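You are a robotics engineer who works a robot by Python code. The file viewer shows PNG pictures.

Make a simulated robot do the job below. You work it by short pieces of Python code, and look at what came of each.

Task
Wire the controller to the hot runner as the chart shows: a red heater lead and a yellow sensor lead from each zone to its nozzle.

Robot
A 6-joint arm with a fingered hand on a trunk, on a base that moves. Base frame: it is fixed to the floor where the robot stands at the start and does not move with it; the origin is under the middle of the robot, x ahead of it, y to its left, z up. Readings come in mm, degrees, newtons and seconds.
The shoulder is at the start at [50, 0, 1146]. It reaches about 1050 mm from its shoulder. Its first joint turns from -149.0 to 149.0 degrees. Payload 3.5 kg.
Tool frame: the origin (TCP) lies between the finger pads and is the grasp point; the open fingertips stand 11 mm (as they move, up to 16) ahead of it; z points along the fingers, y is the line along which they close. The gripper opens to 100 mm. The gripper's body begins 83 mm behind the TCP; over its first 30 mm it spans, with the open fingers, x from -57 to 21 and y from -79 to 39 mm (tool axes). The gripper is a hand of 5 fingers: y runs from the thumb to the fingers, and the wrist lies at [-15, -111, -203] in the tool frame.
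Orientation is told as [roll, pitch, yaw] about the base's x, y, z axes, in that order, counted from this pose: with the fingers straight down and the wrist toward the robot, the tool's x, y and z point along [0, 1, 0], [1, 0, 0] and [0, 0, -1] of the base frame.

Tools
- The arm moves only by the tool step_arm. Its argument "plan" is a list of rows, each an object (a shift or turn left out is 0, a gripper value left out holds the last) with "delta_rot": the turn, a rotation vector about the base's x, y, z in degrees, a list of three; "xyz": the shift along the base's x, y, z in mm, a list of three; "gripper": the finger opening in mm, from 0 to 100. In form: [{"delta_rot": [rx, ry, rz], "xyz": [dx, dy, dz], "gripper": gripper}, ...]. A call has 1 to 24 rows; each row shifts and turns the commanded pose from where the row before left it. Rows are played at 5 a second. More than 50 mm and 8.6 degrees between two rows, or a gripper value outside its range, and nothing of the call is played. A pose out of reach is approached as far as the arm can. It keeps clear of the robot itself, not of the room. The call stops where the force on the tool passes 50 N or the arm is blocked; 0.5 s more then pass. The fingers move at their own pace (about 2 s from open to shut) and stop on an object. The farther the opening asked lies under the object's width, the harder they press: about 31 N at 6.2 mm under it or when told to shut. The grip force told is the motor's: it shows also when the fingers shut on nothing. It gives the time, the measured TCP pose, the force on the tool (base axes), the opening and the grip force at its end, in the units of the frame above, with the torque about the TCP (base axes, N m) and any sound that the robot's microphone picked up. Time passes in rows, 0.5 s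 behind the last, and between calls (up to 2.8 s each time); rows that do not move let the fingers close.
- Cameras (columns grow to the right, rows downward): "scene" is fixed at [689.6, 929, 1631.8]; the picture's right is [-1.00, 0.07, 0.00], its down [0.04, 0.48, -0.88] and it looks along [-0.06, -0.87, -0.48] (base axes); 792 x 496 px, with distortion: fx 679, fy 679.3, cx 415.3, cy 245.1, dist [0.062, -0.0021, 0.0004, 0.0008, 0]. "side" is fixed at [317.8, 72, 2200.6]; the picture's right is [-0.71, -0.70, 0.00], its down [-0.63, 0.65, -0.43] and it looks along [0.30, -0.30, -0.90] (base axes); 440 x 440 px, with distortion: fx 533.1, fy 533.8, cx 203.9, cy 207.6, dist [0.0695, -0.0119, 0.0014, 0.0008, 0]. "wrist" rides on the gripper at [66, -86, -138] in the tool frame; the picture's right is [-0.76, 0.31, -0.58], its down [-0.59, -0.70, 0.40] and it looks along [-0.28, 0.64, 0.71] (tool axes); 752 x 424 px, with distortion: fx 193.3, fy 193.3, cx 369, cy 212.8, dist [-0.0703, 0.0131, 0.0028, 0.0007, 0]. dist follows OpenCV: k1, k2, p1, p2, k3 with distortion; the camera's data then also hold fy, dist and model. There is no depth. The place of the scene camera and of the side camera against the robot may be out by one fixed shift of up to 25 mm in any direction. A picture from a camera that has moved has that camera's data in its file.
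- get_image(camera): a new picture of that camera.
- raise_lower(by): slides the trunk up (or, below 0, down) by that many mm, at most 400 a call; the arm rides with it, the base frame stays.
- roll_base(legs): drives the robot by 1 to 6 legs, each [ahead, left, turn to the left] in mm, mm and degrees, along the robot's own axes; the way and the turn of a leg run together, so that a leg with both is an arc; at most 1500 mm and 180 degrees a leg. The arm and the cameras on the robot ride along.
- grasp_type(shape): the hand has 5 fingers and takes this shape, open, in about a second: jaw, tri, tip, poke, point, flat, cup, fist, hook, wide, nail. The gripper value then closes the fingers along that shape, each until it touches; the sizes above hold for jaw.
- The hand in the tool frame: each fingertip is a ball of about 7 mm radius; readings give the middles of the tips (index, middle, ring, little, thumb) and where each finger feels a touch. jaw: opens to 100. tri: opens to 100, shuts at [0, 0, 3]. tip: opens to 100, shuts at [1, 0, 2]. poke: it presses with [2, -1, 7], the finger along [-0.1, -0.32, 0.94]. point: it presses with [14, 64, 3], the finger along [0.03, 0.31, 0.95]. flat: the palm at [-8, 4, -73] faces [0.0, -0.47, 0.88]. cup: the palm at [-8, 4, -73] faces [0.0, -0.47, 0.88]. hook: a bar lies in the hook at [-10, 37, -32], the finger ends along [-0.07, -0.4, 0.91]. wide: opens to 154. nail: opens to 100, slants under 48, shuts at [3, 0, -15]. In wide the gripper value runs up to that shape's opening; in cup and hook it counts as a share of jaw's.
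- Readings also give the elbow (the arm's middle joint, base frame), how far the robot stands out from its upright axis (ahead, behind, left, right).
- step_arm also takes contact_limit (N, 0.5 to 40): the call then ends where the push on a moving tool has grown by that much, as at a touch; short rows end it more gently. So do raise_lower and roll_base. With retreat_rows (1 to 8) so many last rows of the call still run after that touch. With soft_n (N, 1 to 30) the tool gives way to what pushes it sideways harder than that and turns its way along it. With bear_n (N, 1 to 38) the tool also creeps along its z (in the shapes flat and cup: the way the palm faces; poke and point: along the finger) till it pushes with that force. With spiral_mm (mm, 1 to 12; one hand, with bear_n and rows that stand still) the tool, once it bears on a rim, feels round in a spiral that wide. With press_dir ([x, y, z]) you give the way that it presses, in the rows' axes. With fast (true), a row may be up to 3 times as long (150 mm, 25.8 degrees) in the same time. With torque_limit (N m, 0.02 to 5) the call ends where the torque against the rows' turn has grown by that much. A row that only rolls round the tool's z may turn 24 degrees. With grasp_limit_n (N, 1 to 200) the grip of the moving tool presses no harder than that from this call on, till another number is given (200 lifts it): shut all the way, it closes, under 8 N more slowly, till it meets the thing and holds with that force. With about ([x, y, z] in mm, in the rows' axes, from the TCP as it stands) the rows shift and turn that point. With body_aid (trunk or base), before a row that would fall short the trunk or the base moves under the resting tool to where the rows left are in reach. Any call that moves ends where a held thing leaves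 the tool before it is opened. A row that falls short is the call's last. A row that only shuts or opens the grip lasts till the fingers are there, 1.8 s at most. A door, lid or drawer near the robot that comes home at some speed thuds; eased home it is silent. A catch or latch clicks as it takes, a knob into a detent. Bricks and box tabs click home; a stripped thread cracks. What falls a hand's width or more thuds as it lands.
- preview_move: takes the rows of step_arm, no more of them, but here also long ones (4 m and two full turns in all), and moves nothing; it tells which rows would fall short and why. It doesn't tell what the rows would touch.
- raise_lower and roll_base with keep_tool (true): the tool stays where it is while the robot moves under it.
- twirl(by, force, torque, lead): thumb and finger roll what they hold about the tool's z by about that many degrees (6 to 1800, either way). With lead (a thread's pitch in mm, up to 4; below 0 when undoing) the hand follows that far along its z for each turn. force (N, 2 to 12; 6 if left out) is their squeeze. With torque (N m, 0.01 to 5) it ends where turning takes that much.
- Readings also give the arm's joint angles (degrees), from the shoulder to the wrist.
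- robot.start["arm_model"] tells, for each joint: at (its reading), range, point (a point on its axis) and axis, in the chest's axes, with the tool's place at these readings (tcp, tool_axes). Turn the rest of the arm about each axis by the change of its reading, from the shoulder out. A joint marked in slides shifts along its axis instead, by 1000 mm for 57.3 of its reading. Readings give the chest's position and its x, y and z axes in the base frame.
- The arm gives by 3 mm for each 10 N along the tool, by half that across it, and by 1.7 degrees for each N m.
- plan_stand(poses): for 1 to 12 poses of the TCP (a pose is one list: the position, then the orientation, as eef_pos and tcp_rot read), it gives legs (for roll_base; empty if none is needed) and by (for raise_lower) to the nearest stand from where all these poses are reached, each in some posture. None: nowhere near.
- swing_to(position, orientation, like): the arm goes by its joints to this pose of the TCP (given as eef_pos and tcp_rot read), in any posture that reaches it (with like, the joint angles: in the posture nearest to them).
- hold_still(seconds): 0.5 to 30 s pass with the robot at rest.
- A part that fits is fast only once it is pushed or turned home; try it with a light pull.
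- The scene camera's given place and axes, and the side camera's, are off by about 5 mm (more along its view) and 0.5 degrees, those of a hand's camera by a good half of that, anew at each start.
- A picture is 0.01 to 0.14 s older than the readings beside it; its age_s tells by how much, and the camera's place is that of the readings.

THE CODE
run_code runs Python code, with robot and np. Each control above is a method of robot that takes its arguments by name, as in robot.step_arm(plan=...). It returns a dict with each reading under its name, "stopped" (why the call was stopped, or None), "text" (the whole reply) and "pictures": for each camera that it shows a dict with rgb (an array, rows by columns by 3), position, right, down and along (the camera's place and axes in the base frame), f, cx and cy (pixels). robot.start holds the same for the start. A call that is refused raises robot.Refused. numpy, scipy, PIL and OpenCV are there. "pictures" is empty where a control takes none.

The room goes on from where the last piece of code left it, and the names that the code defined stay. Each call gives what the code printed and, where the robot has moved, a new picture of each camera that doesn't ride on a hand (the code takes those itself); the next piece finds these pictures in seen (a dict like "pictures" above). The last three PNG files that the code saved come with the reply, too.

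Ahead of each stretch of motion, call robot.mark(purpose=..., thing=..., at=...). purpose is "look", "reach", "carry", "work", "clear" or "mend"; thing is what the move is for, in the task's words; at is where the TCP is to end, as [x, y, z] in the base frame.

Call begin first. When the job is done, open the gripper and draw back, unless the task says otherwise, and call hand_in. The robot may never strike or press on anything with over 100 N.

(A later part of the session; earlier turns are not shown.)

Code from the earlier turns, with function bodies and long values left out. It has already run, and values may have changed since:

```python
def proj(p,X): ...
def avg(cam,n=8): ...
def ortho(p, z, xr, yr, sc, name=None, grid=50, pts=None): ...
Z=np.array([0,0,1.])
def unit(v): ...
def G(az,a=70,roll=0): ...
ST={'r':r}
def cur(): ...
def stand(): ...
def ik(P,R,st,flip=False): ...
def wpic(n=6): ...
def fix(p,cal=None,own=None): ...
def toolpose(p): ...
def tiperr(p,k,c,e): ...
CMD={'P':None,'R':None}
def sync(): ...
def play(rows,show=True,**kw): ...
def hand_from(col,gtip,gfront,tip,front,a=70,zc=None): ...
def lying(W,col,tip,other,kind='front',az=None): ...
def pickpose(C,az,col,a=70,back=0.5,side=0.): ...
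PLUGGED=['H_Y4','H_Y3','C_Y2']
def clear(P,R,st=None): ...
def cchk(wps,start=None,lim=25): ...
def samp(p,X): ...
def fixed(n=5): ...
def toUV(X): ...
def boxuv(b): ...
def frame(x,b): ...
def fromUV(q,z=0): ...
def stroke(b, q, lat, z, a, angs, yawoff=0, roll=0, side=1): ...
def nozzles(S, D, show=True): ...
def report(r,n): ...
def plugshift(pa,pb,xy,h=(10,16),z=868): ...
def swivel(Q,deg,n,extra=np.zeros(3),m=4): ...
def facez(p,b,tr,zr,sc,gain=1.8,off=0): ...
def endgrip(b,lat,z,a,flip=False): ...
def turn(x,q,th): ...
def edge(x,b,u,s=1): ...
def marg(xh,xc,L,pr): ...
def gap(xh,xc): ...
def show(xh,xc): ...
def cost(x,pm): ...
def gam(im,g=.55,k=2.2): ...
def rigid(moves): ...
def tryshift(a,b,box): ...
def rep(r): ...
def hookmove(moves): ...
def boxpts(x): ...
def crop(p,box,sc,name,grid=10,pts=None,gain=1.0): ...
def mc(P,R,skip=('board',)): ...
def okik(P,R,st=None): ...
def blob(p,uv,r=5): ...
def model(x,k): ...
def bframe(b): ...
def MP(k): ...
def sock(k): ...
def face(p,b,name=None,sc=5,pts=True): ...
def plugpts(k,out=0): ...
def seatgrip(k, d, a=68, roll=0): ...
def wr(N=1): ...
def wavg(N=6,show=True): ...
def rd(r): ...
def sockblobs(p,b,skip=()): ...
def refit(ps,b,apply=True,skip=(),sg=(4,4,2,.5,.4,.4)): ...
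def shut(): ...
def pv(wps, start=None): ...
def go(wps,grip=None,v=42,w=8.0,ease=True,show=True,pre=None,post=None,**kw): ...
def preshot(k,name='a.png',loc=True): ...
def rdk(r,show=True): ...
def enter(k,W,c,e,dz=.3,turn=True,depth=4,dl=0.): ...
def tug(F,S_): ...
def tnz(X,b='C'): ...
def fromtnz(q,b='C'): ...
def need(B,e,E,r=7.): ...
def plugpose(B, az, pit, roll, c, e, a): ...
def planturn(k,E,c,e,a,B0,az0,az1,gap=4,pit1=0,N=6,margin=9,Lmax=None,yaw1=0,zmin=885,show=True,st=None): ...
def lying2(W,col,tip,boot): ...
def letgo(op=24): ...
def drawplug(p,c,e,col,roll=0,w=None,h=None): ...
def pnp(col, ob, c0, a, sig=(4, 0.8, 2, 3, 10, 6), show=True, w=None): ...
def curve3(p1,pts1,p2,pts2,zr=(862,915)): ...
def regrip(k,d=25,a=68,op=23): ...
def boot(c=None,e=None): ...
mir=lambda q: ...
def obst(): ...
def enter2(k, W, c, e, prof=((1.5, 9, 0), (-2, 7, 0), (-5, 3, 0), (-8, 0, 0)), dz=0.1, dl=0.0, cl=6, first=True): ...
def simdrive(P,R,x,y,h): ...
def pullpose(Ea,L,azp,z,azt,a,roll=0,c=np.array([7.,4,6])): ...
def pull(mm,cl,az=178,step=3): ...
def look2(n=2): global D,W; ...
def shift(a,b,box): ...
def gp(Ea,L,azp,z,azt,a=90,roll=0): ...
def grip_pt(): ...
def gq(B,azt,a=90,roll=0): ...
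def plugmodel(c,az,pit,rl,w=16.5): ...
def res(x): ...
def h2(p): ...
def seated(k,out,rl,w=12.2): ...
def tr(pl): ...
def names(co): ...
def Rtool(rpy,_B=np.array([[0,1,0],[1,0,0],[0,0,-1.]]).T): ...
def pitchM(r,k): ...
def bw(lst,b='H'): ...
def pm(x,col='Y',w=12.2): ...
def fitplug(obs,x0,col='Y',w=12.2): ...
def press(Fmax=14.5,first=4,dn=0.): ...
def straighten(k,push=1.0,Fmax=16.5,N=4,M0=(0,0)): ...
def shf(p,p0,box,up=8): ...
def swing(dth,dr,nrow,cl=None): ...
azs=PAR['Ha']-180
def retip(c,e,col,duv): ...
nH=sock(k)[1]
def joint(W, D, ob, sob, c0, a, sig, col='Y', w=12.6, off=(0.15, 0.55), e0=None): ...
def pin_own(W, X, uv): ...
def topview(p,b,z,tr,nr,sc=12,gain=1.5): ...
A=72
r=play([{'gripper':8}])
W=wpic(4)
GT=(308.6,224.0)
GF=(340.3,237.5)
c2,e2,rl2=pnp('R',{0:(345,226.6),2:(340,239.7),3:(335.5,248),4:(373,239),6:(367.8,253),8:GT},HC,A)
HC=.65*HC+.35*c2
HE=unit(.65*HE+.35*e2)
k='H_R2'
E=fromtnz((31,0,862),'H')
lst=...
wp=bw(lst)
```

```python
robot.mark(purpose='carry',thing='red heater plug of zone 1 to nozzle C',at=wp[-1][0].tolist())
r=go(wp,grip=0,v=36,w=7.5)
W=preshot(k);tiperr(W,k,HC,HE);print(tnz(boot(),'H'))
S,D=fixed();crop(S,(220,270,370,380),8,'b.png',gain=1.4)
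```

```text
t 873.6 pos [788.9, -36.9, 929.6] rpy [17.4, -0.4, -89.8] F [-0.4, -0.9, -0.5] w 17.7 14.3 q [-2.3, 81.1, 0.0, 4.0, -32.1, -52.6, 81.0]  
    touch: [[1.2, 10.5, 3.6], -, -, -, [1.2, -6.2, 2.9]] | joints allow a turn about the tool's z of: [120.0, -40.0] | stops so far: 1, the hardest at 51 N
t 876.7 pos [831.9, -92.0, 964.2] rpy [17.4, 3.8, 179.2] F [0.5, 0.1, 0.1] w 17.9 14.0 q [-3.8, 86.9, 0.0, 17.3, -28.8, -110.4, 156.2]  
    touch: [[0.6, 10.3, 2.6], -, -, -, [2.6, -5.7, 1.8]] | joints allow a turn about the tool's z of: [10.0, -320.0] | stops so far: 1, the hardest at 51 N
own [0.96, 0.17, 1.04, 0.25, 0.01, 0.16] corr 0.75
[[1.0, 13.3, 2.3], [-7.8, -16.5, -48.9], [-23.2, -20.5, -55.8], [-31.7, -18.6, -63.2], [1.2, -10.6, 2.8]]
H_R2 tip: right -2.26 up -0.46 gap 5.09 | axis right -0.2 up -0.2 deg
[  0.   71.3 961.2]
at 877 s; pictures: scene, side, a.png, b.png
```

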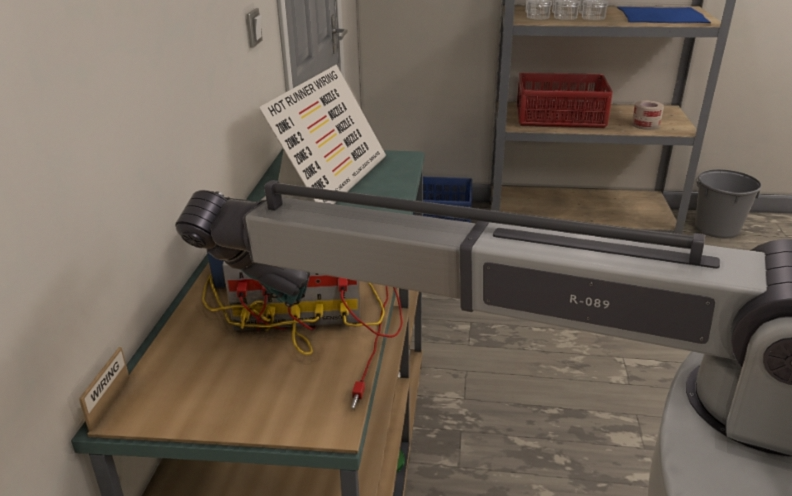

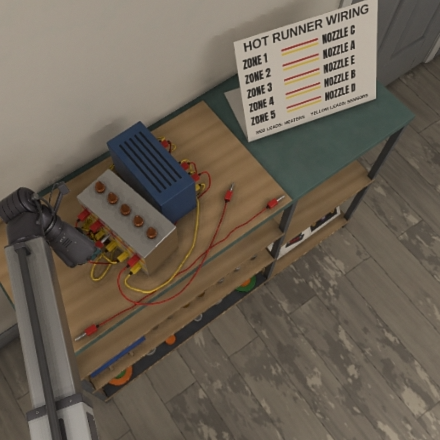

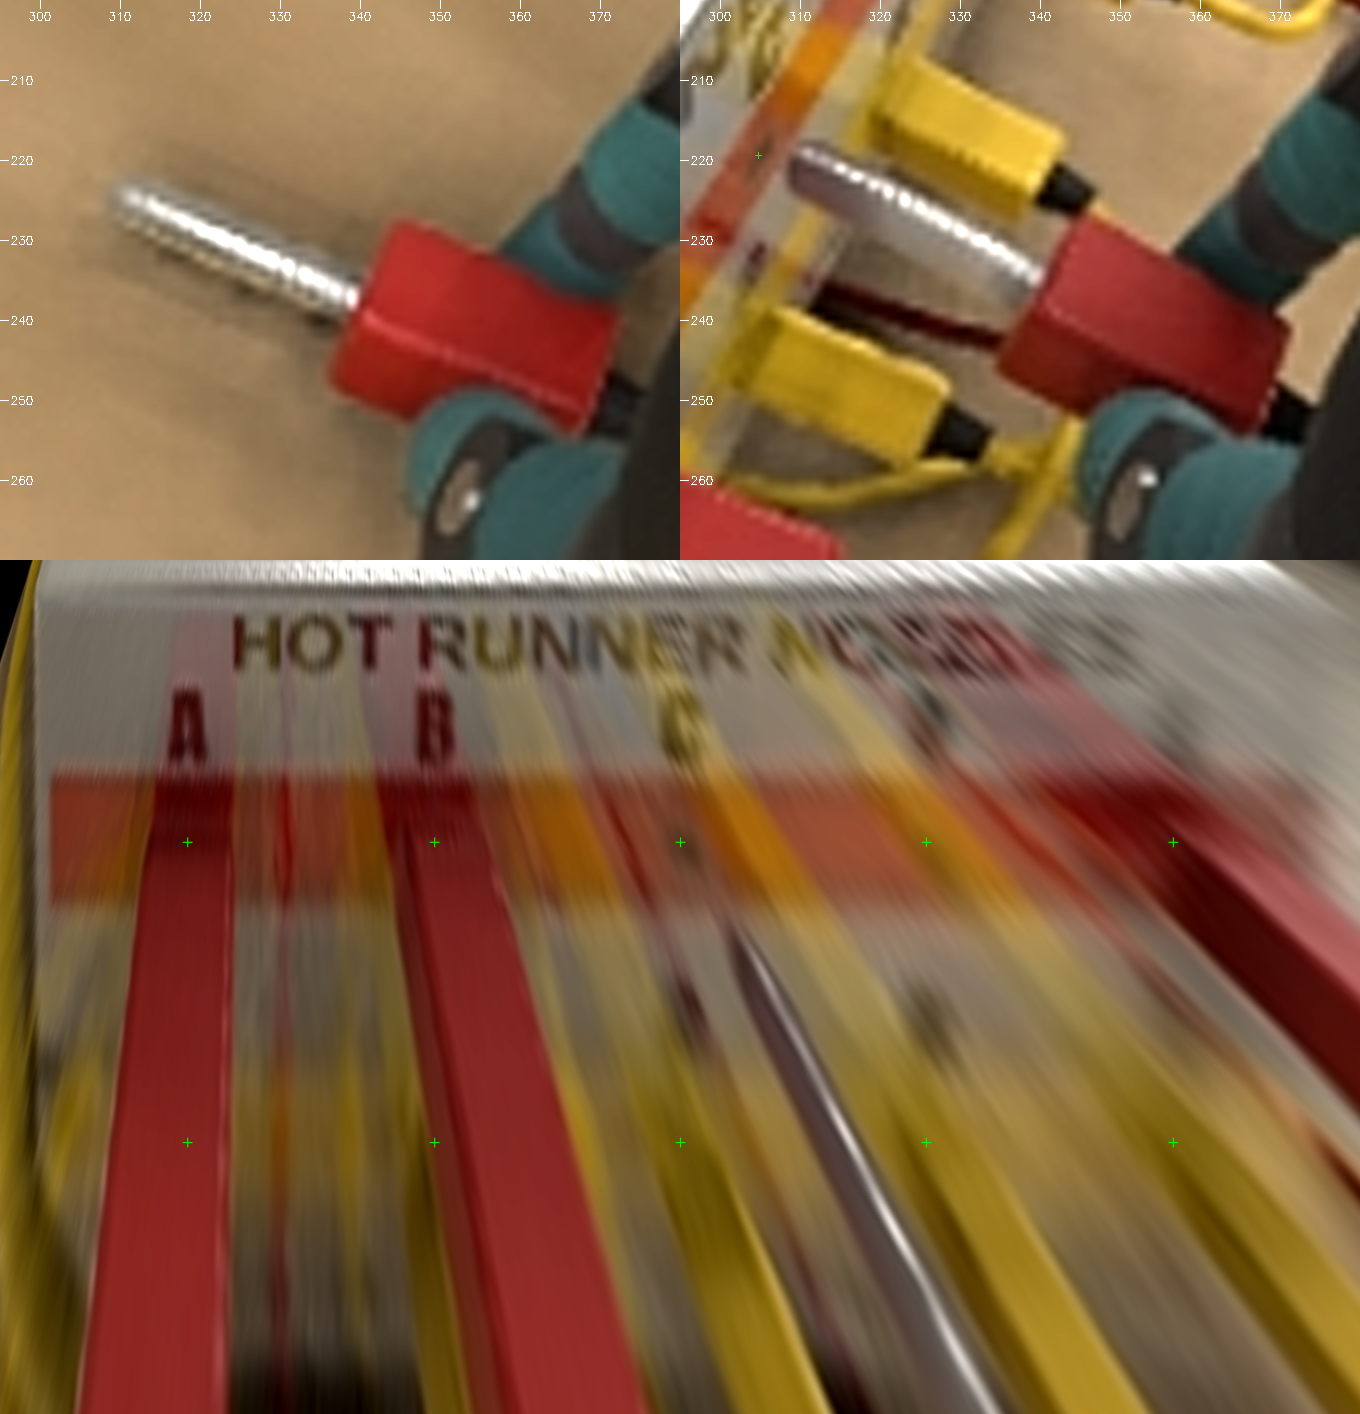

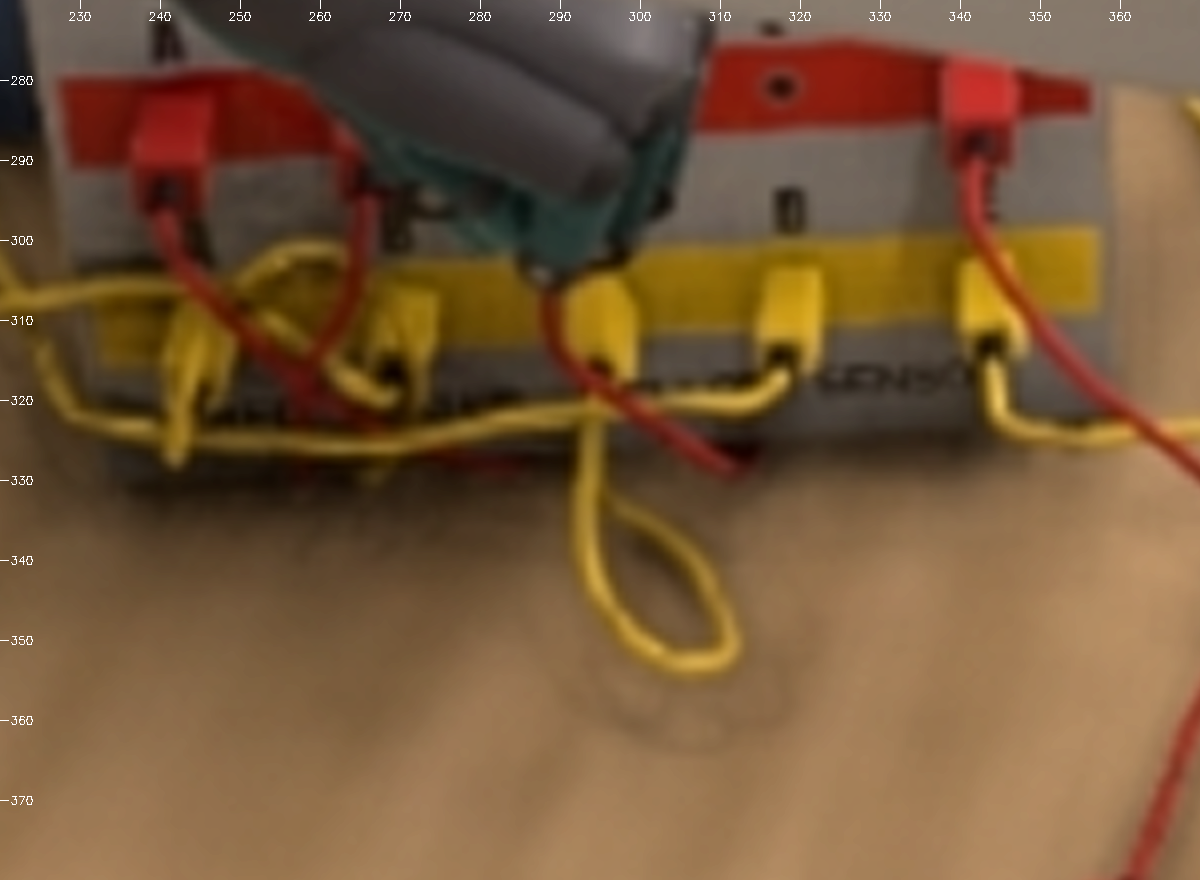

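```python
X,n=sock(k)
crop(W,(298,205,378,260),14,'a.png',gain=1.7,grid=5,pts=list(proj(fix(W),X)))
D=avg('side',12);D['cam']='side';P,R=toolpose(W)
pts=[P+R@(HC+HE*s) for s in (44,14,0)]+[MP('H_R4')+nH*s for s in (28,36.5)]+[MP('H_R1')+nH*s for s in (0,28)]+[X]
crop(D,(85,215,140,275),17,'b.png',gain=1.5,grid=5,pts=list(proj(fix(D),np.array(pts))+np.array([.15,.55])))
```

```text
at 877 s; pictures: a.png, b.png
```

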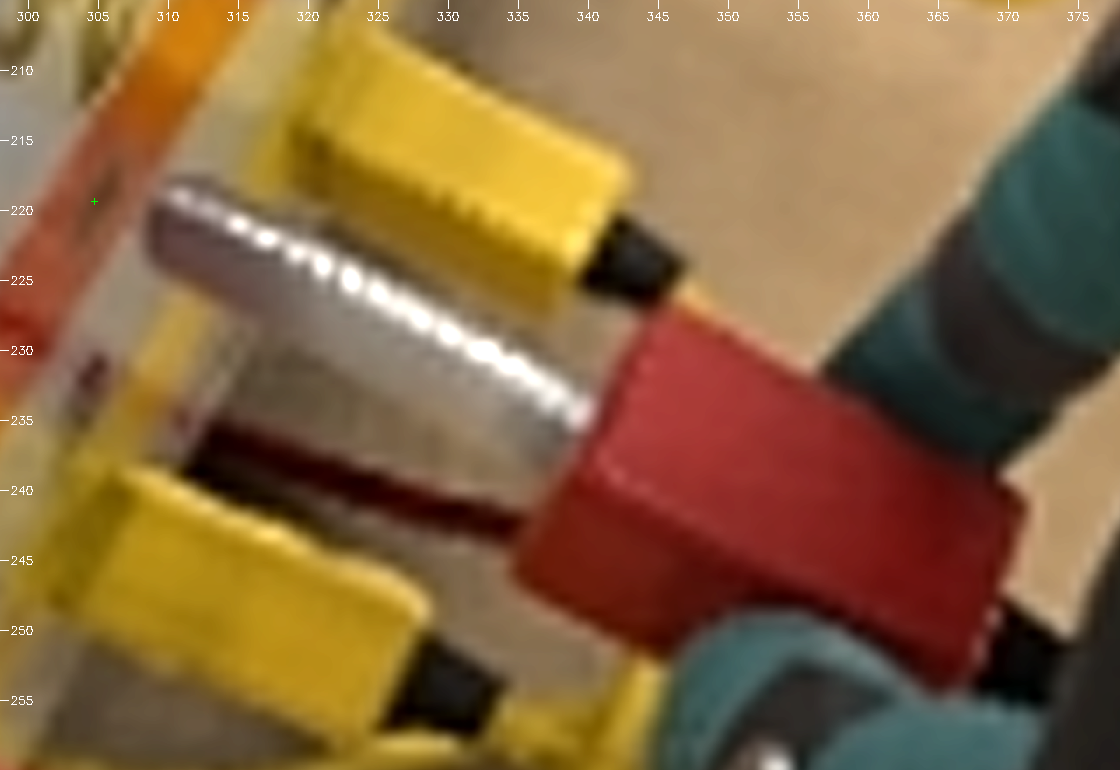

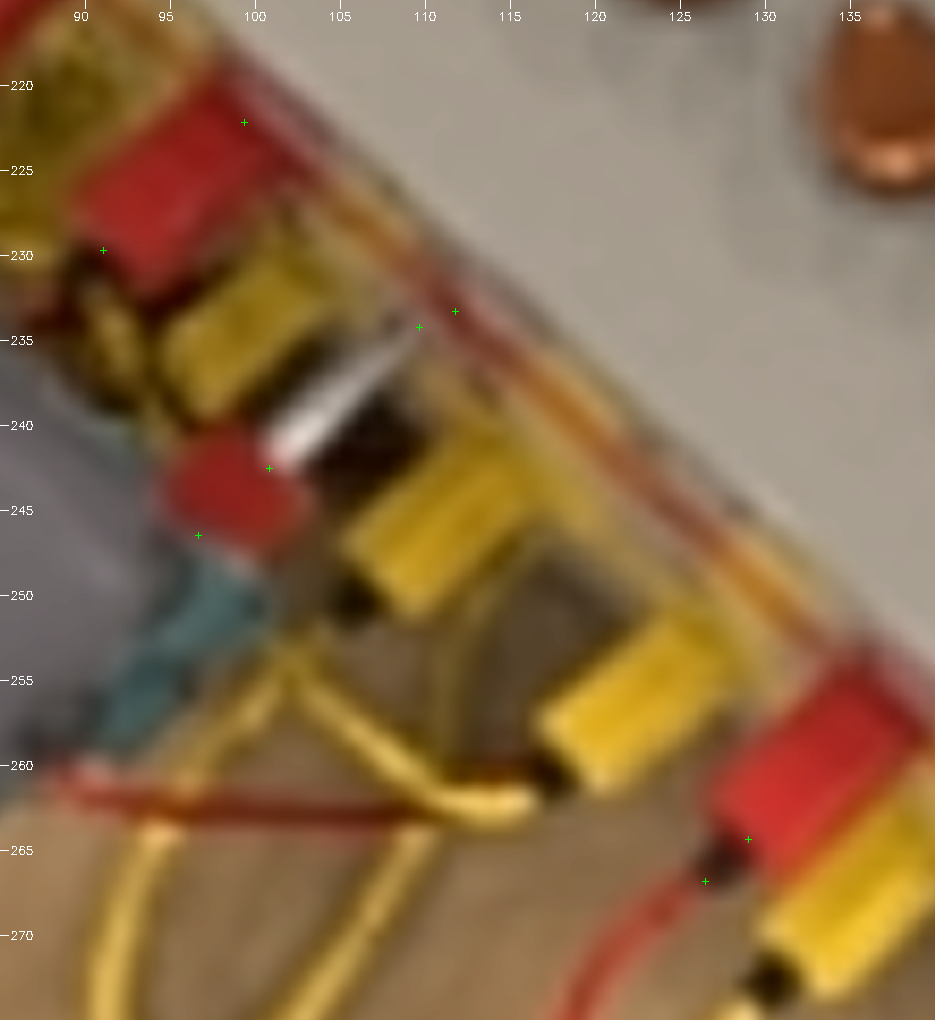

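```python
ob={0:(345.3,225.8),2:(339.8,237.7),3:(334.3,246),4:(371.6,240.5),6:(366,255),8:(308.7,219.9),9:(339.7,235.8)}
c3,e3=joint(W,D,ob,[(101.7,241.7),(105.5,238.2),(109,235.0)],HC,A,(4,1.0,1.2,4,10,8),col='R',w=16,e0=np.array([0,0,0,-3,0,3.]));tiperr(W,k,c3,e3)
c4,e4=retip(HC,HE,'R',np.array([308.7,219.9])-np.array(GT));tiperr(W,k,c4,e4)
```

```text
fwd,lat,up,yaw,pitch,roll [ 1.2 -0.  -0.9 -0.8  7.1  3.6] res [ 0.2 -0.9 -1.6  1.8 -2.1  1.3  0.9 -0.7  2.  -0.8  0.9 -0.7 -0.9  0.4 -0.2 -0.1  0.1]
H_R2 tip: right -0.33 up 3.63 gap 4.17 | axis right 2.3 up 6.3 deg
tip shift up,lat,fwd [4.9 0.9 0.8]
H_R2 tip: right -0.99 up 4.38 gap 4.58 | axis right 1.5 up 6.1 deg
at 877 s; pictures: none, as the robot has not moved
```

```python
HC=(c3+c4)/2;HE=unit(e3+e4)
ok=enter(k,W,HC,HE,dz=.1,dl=.3,depth=8)
print(ok,ST['r']['grasp_force'],ST['r']['joint angles'],pitchM(ST['r'],k))
W2=wpic();crop(W2,(298,205,378,260),14,'a.png',gain=1.7,grid=5)
```

```text
H_R2 tip: right -0.66 up 4.01 gap 4.37 | axis right 1.9 up 6.2 deg
depth 7.3 axial -0.8 side -0.4 up -0.4 yaw@pin 0.000 tips [1.0, 13.3, 2.3] [1.6, -11.0, 1.2] [] 
True 14.5 [-1.6, 87.6, 0.0, 17.9, -25.4, -111.7, 150.2] (np.float64(0.045), np.float64(-0.007))
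at 879 s; pictures: scene, side, a.png
```

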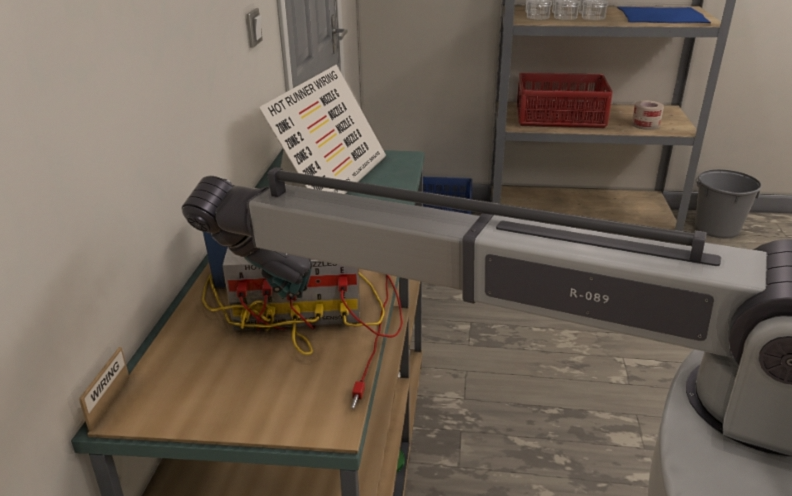

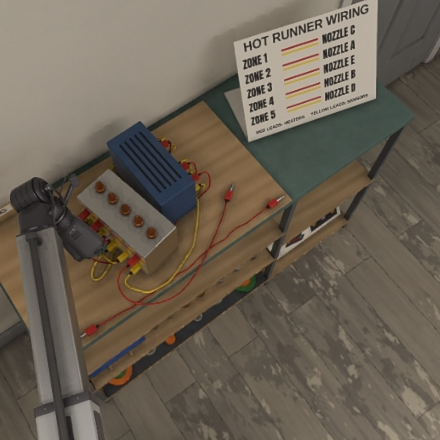

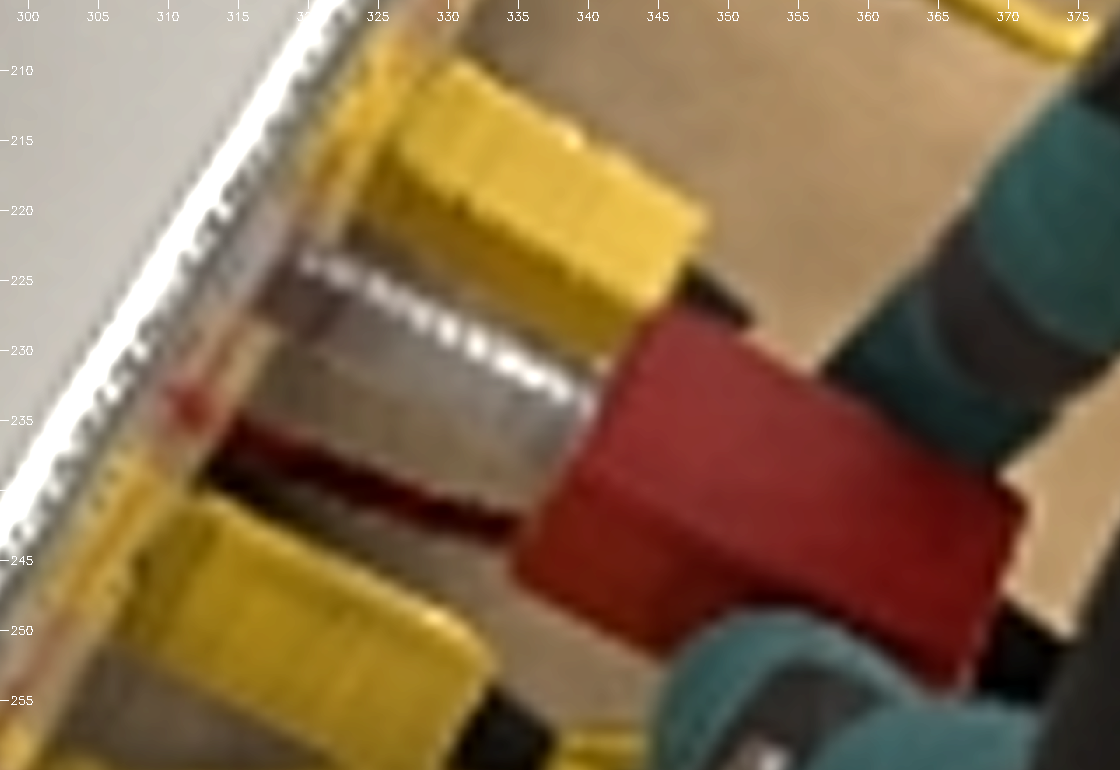

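```python
I=ST['ins'];n,y=I['n'],I['y']
r=play([{'xyz':(-n*4).tolist(),'delta_rot':(-n*1.2).tolist()}]*3,show=False,contact_limit=8);rdk(r)
ok,F,S_=press();print(ok,ST['r']['grasp_force'],ST['r']['joint angles'],pitchM(ST['r'],k))
W2=wpic();crop(W2,(298,205,388,270),12,'a.png',gain=1.7,grid=5)
```

```text
depth 17.9 axial 2.4 side 0.6 up -1.1 yaw@pin 0.006 tips [1.0, 13.3, 2.3] [0.3, -10.2, 2.0] [] 
depth 21.8 axial 4.7 side 0.5 up -0.1 yaw@pin -0.086 tips [1.4, 14.9, 3.1] [0.6, -8.6, 1.1] [] STOP
depth 25.7 axial 8.3 side 2.7 up -1.5 yaw@pin -0.087 tips [1.0, 15.9, 3.0] [-1.0, -7.8, 0.1] [] 
  M (np.float64(0.002), np.float64(-0.062))
depth 26.6 axial 11.0 side 4.8 up -2.0 yaw@pin -0.031 tips [0.7, 17.0, 3.5] [-2.2, -7.3, 0.0] [] 
  M (np.float64(0.063), np.float64(0.01))
depth 28.0 axial 14.2 side 6.0 up -3.4 yaw@pin -0.099 tips [0.7, 17.0, 3.5] [-2.5, -6.4, 0.5] [] 
  M (np.float64(0.141), np.float64(-0.068))
depth 30.1 axial 15.2 side 8.2 up -2.6 yaw@pin 0.022 tips [-0.3, 18.2, 3.6] [-2.5, -6.4, 0.5] [] 
  M (np.float64(0.1), np.float64(0.057))
False 31.1 [0.2, 88.0, 0.0, 18.3, -23.7, -108.9, 149.7] (np.float64(0.1), np.float64(0.057))
at 883 s; pictures: scene, side, a.png
```

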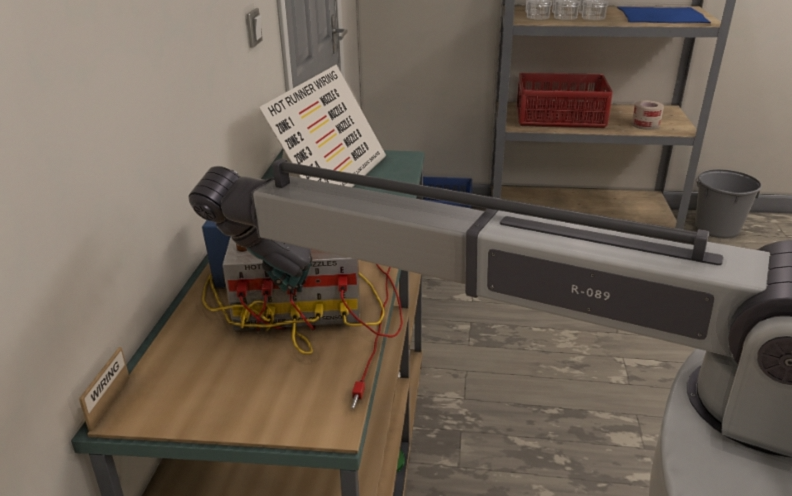

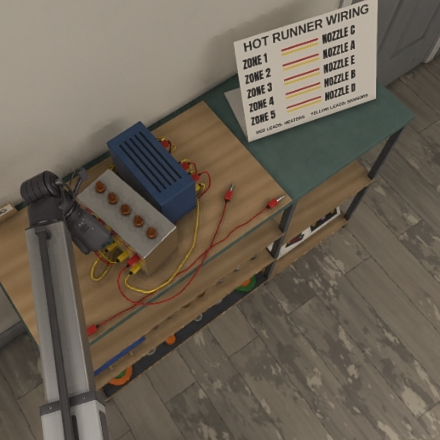

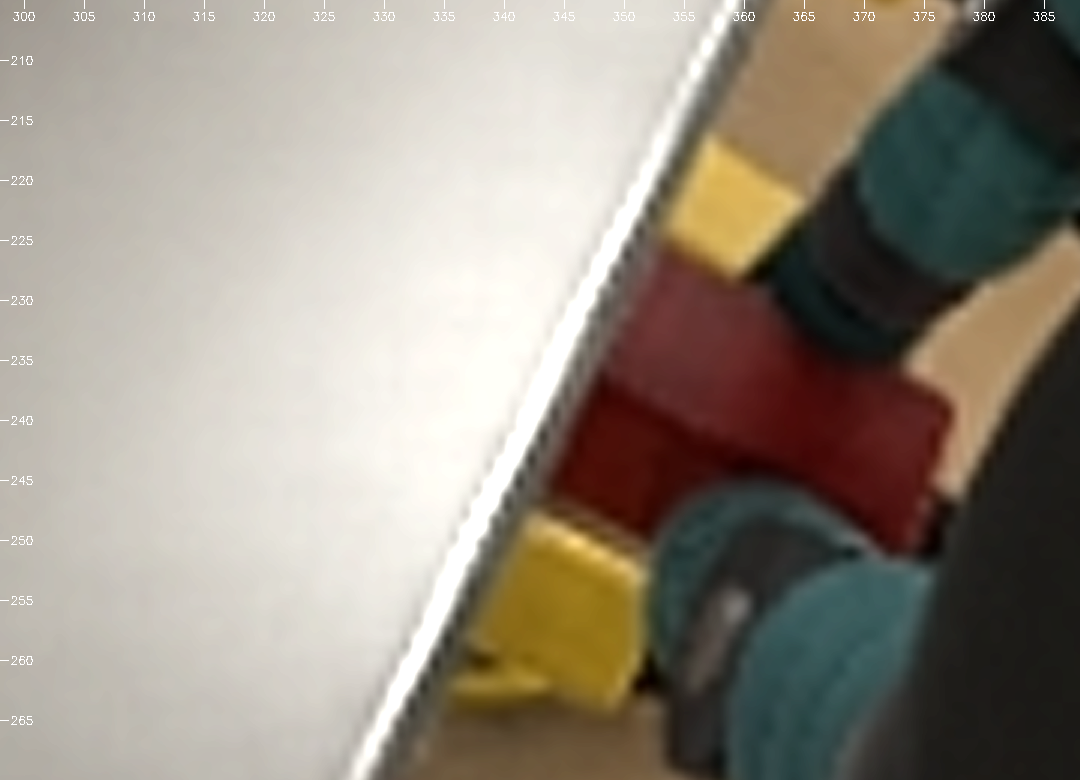

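```python
ok,F,S_=straighten(k,push=.9,N=4,M0=(0.02,0.0));print(ok,ST['r']['joint angles'])
```

```text
depth 33.3 axial 11.5 side 4.9 up 1.1 yaw@pin -0.028 tips [-0.3, 18.2, 3.6] [-2.5, -6.4, 0.5] ['heard: snap'] 
    (np.float64(-0.013), np.float64(-0.008))
True [0.4, 87.9, 0.0, 18.4, -23.8, -108.7, 149.5]
at 884 s; pictures: scene, side
```

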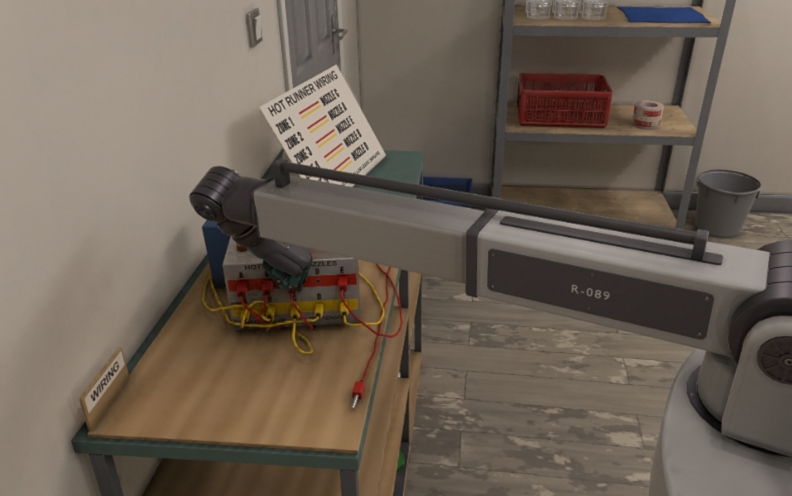

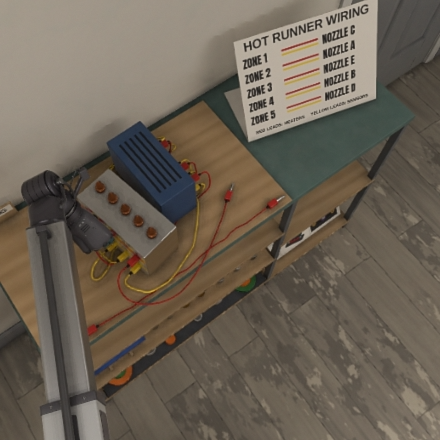

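```python
def finish(k,op,extra=2.0,dd=1.2):
    I=ST['ins'];n,y=I['n'],I['y']
    r=play([{'xyz':(-n*extra-y*.4*extra).tolist()},{}],show=False);F,S_,_,_=rdk(r)
    d=.62*max(F,0)+dd
    r=play([{'xyz':(n*d*.5+y*S_*.45).tolist()},{'xyz':(n*d*.5+y*S_*.25).tolist()},{},{}],show=False);F,_,_,dep=rdk(r)
    if F<-1.5:
        robot.mark(purpose='clear',thing='%s plug in its socket'%('yellow sensor' if k[2]=='Y' else 'red heater'),at=(cur()[0]+n*30+Z*20).tolist())
        play([{'xyz':(-n*1.2).tolist(),'gripper':op},{}],show=False);sync();PLUGGED.append(k);return True
    return False
print(finish(k,26),ST['r']['force'])
S,D=fixed();crop(S,(220,240,420,420),6,'a.png',gain=1.3);ortho(fix(D),865,(560,900),(-600,120),1.9,'b.png')
```

```text
depth 33.6 axial 13.7 side 4.9 up 0.0 yaw@pin -0.058 tips [-0.3, 18.2, 3.6] [-2.5, -6.4, 0.5] [] 
depth 30.2 axial -2.0 side 0.7 up 1.6 yaw@pin 0.050 tips [0.8, 15.9, 3.1] [-0.3, -8.1, 1.0] [] 
True [-0.7, -0.5, 0.0]
at 886 s; pictures: scene, side, a.png, b.png
```

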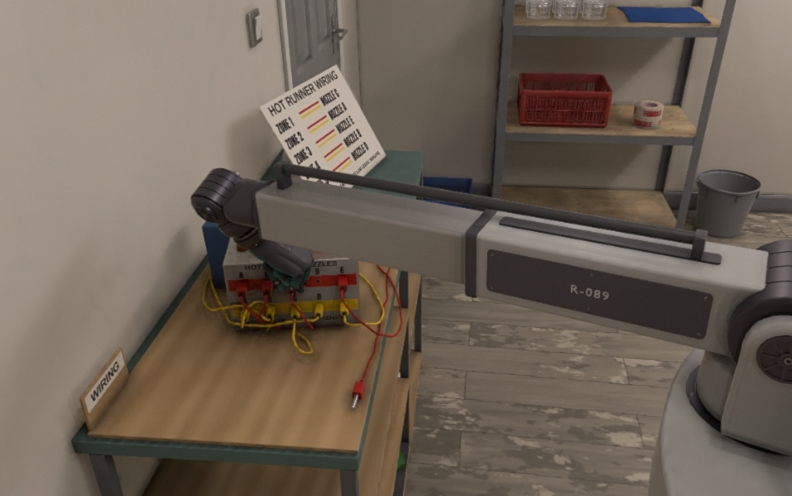

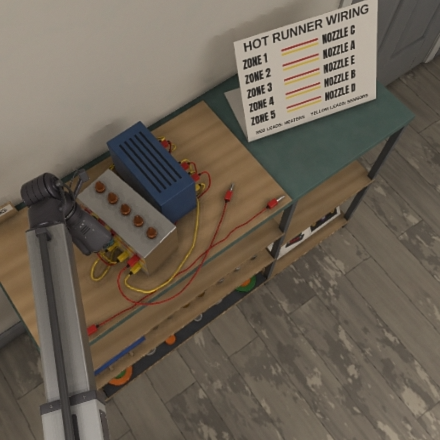

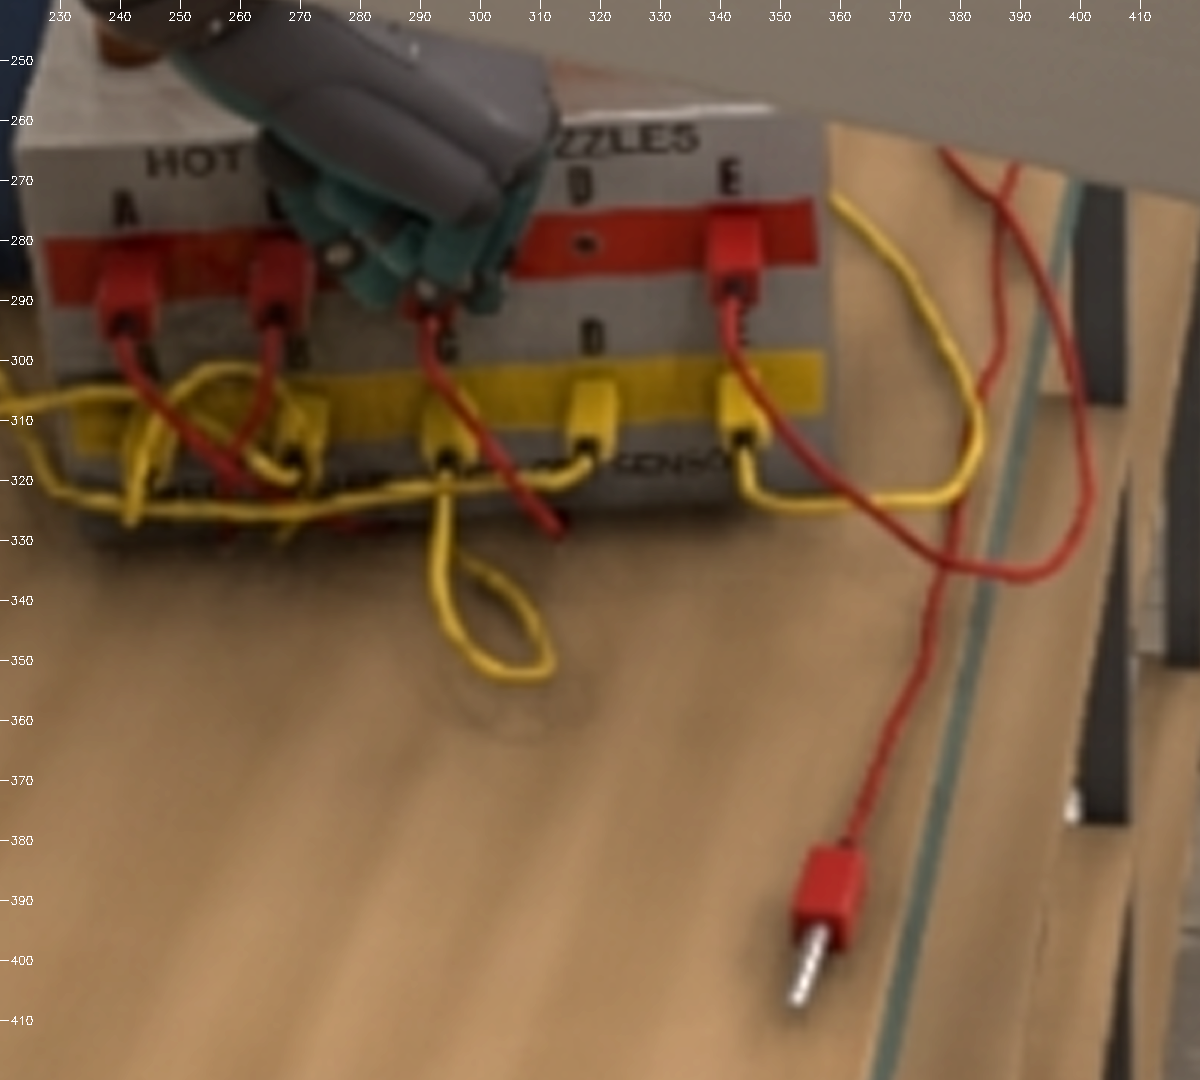

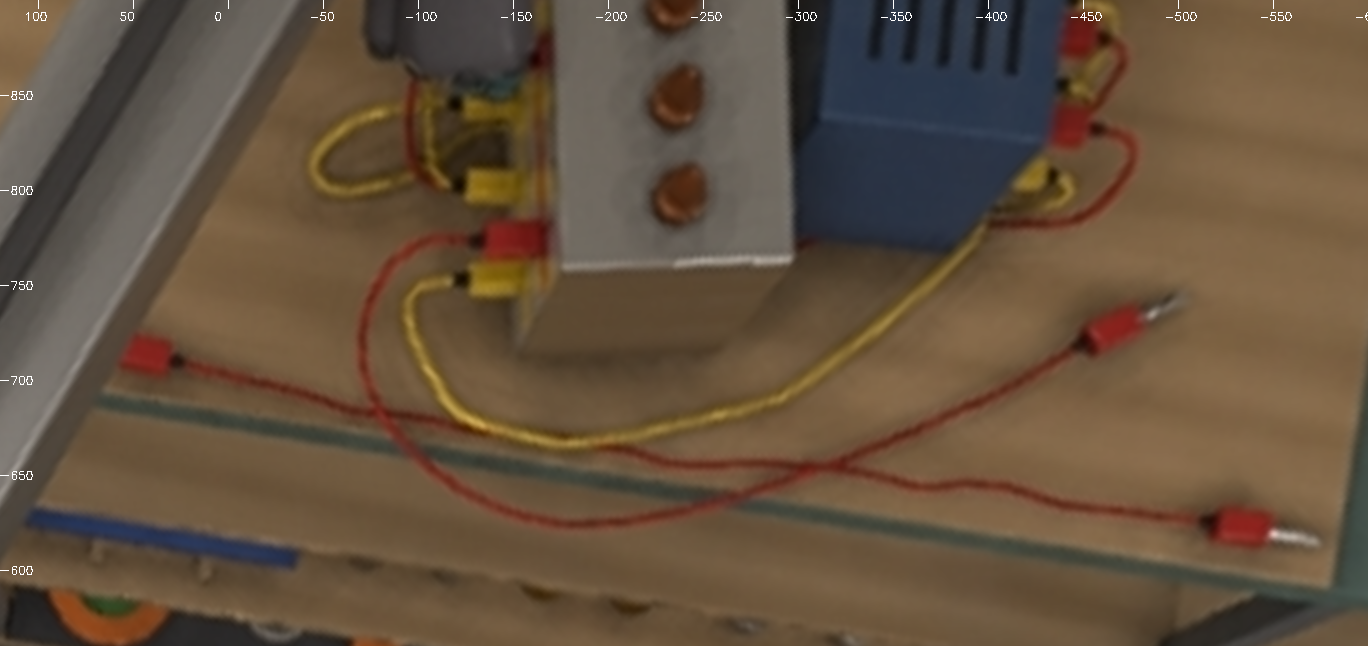

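```python
C,az=lying2(S,'R',(352.6,408),(361.3,379));A=70
P0,R0=CMD['P'].copy(),CMD['R'].copy()
Ph,Rh=pickpose(C,az,'R',A,back=3.5);Ph[2]=895
wp=[(P0+nH*28+Z*22,R0),((825,-45,992),G(-52,74,3)),((810,5,975),G(0,A)),((765,32,935),G(50,A)),(Ph,Rh)]
assert cchk(wp,lim=30)
robot.mark(purpose='reach',thing='red heater plug of zone 5',at=Ph.tolist())
r=go(wp)
W=wpic();crop(W,(280,195,390,280),11,'a.png',gain=1.4)
```

```text
plug [713.   42.6 868.5] az 78.7 len 70.3 boot [117. 170. 868.]
rows 23 ok min [  -9.1   76.1  494.   -38.  -110.1  -43.4] max [ 14.5  89.4 792.5  41.  -40.7 150.2]
clearance {'H': (12, 'pip', 0), 'H_R1': (4, 'thumb', 0), 'H_R2': (10, 'thumb', 0)}
t 891.6 pos [712.8, 36.6, 895.8] rpy [19.9, -0.2, -11.4] F [-0.6, -0.8, -0.8] w 28.0 0.0 q [14.7, 76.3, 0.0, 2.0, 41.0, -58.5, -43.3]  
    joints allow a turn about the tool's z of: [160.0, -100.0] | stops so far: 1, the hardest at 51 N
at 892 s; pictures: scene, side, a.png
```

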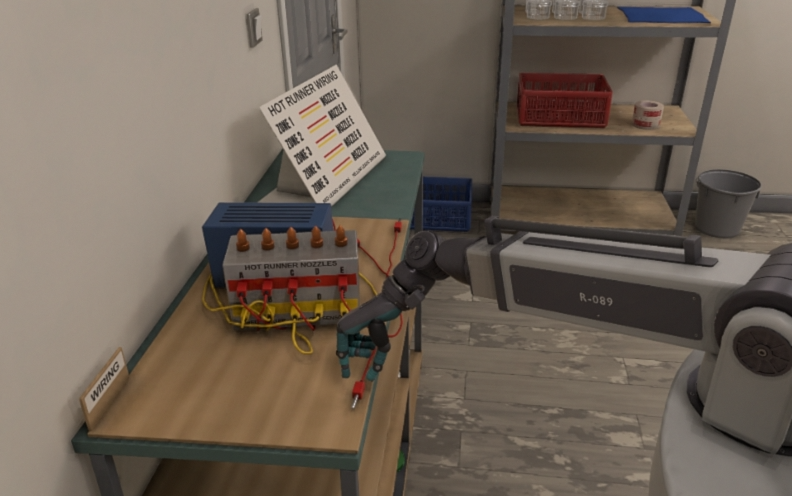

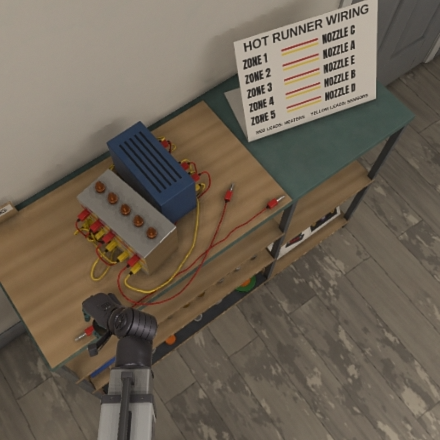

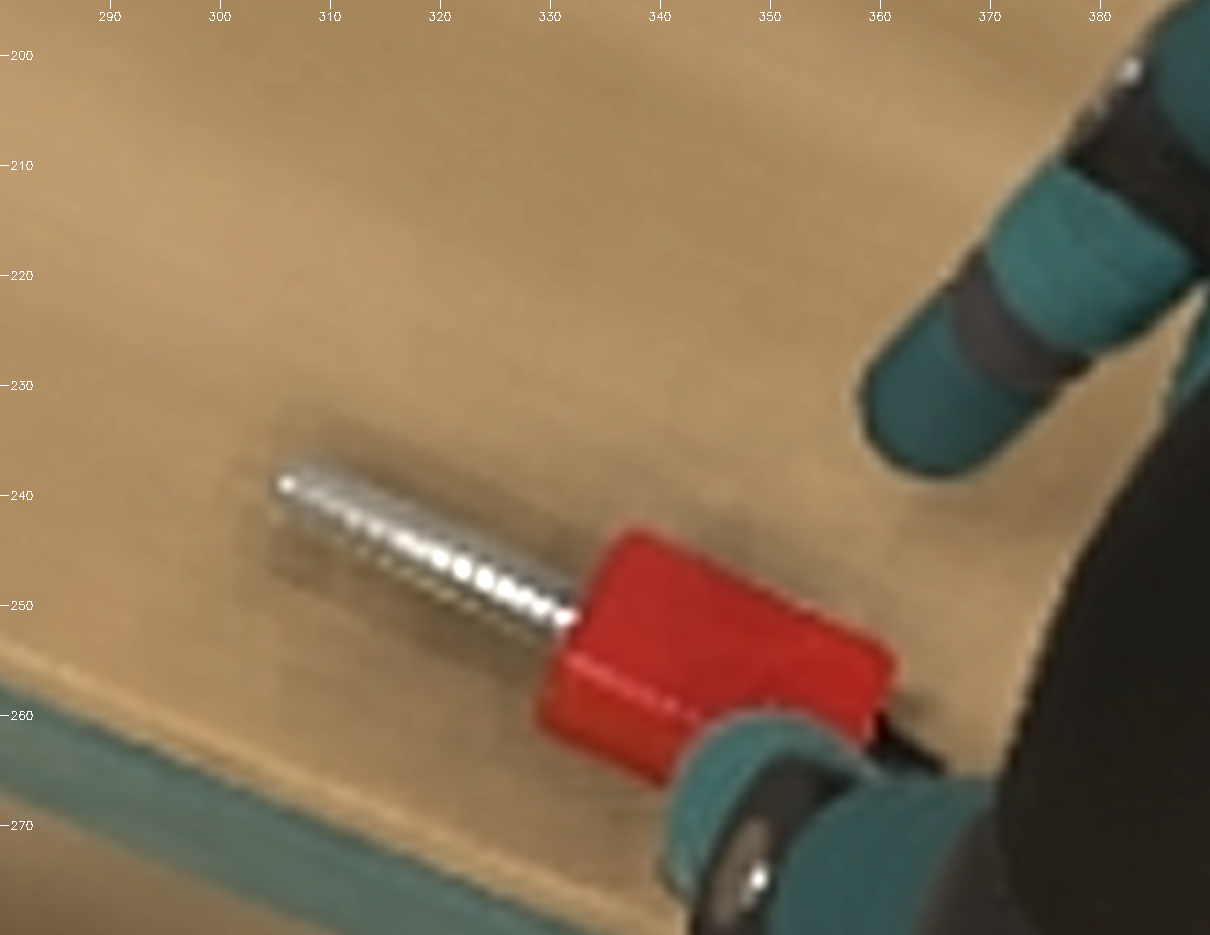

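```python
C1,az1=lying(W,'R',(304.3,238.4),(332.6,251.5));C=C1;az=az1
Pk,Rk=pickpose(C,az,'R',A,back=3.0,side=1.5);Pk[2]=872.0
go([(Pk+Z*9,Rk),(Pk,Rk)],v=9,ease=False)
W=shut();crop(W,(298,205,378,260),14,'a.png',gain=1.4)
```

```text
plug [713.6  44.3 868.5] az 78.7 len 30.9
t 892.5 pos [712.3, 39.7, 873.4] rpy [20.0, -0.1, -11.5] F [0.2, -0.2, 0.0] w 28.0 0.3 q [14.5, 73.6, 0.0, 2.2, 42.0, -56.5, -45.1]  
    joints allow a turn about the tool's z of: [160.0, -100.0] | stops so far: 1, the hardest at 51 N
t 894.0 pos [712.1, 39.7, 873.5] rpy [19.9, -0.1, -11.5] F [-0.1, -1.1, -0.2] w 15.7 31.1 q [14.4, 73.7, 0.0, 2.2, 41.9, -56.4, -45.0]  
    mean force: [-0.02, 0.21, 0.16] | touch: [[1.0, 10.8, 3.6], -, -, -, [0.1, -4.6, 2.7]] | joints allow a turn about the tool's z of: [160.0, -100.0] | stops so far: 1, the hardest at 51 N
[[1.6, 14.3, 3.7], [-8.9, -15.3, -39.4], [-22.2, -19.5, -46.7], [-31.9, -17.3, -55.1], [0.7, -10.1, 2.3]]
at 894 s; pictures: scene, side, a.png
```

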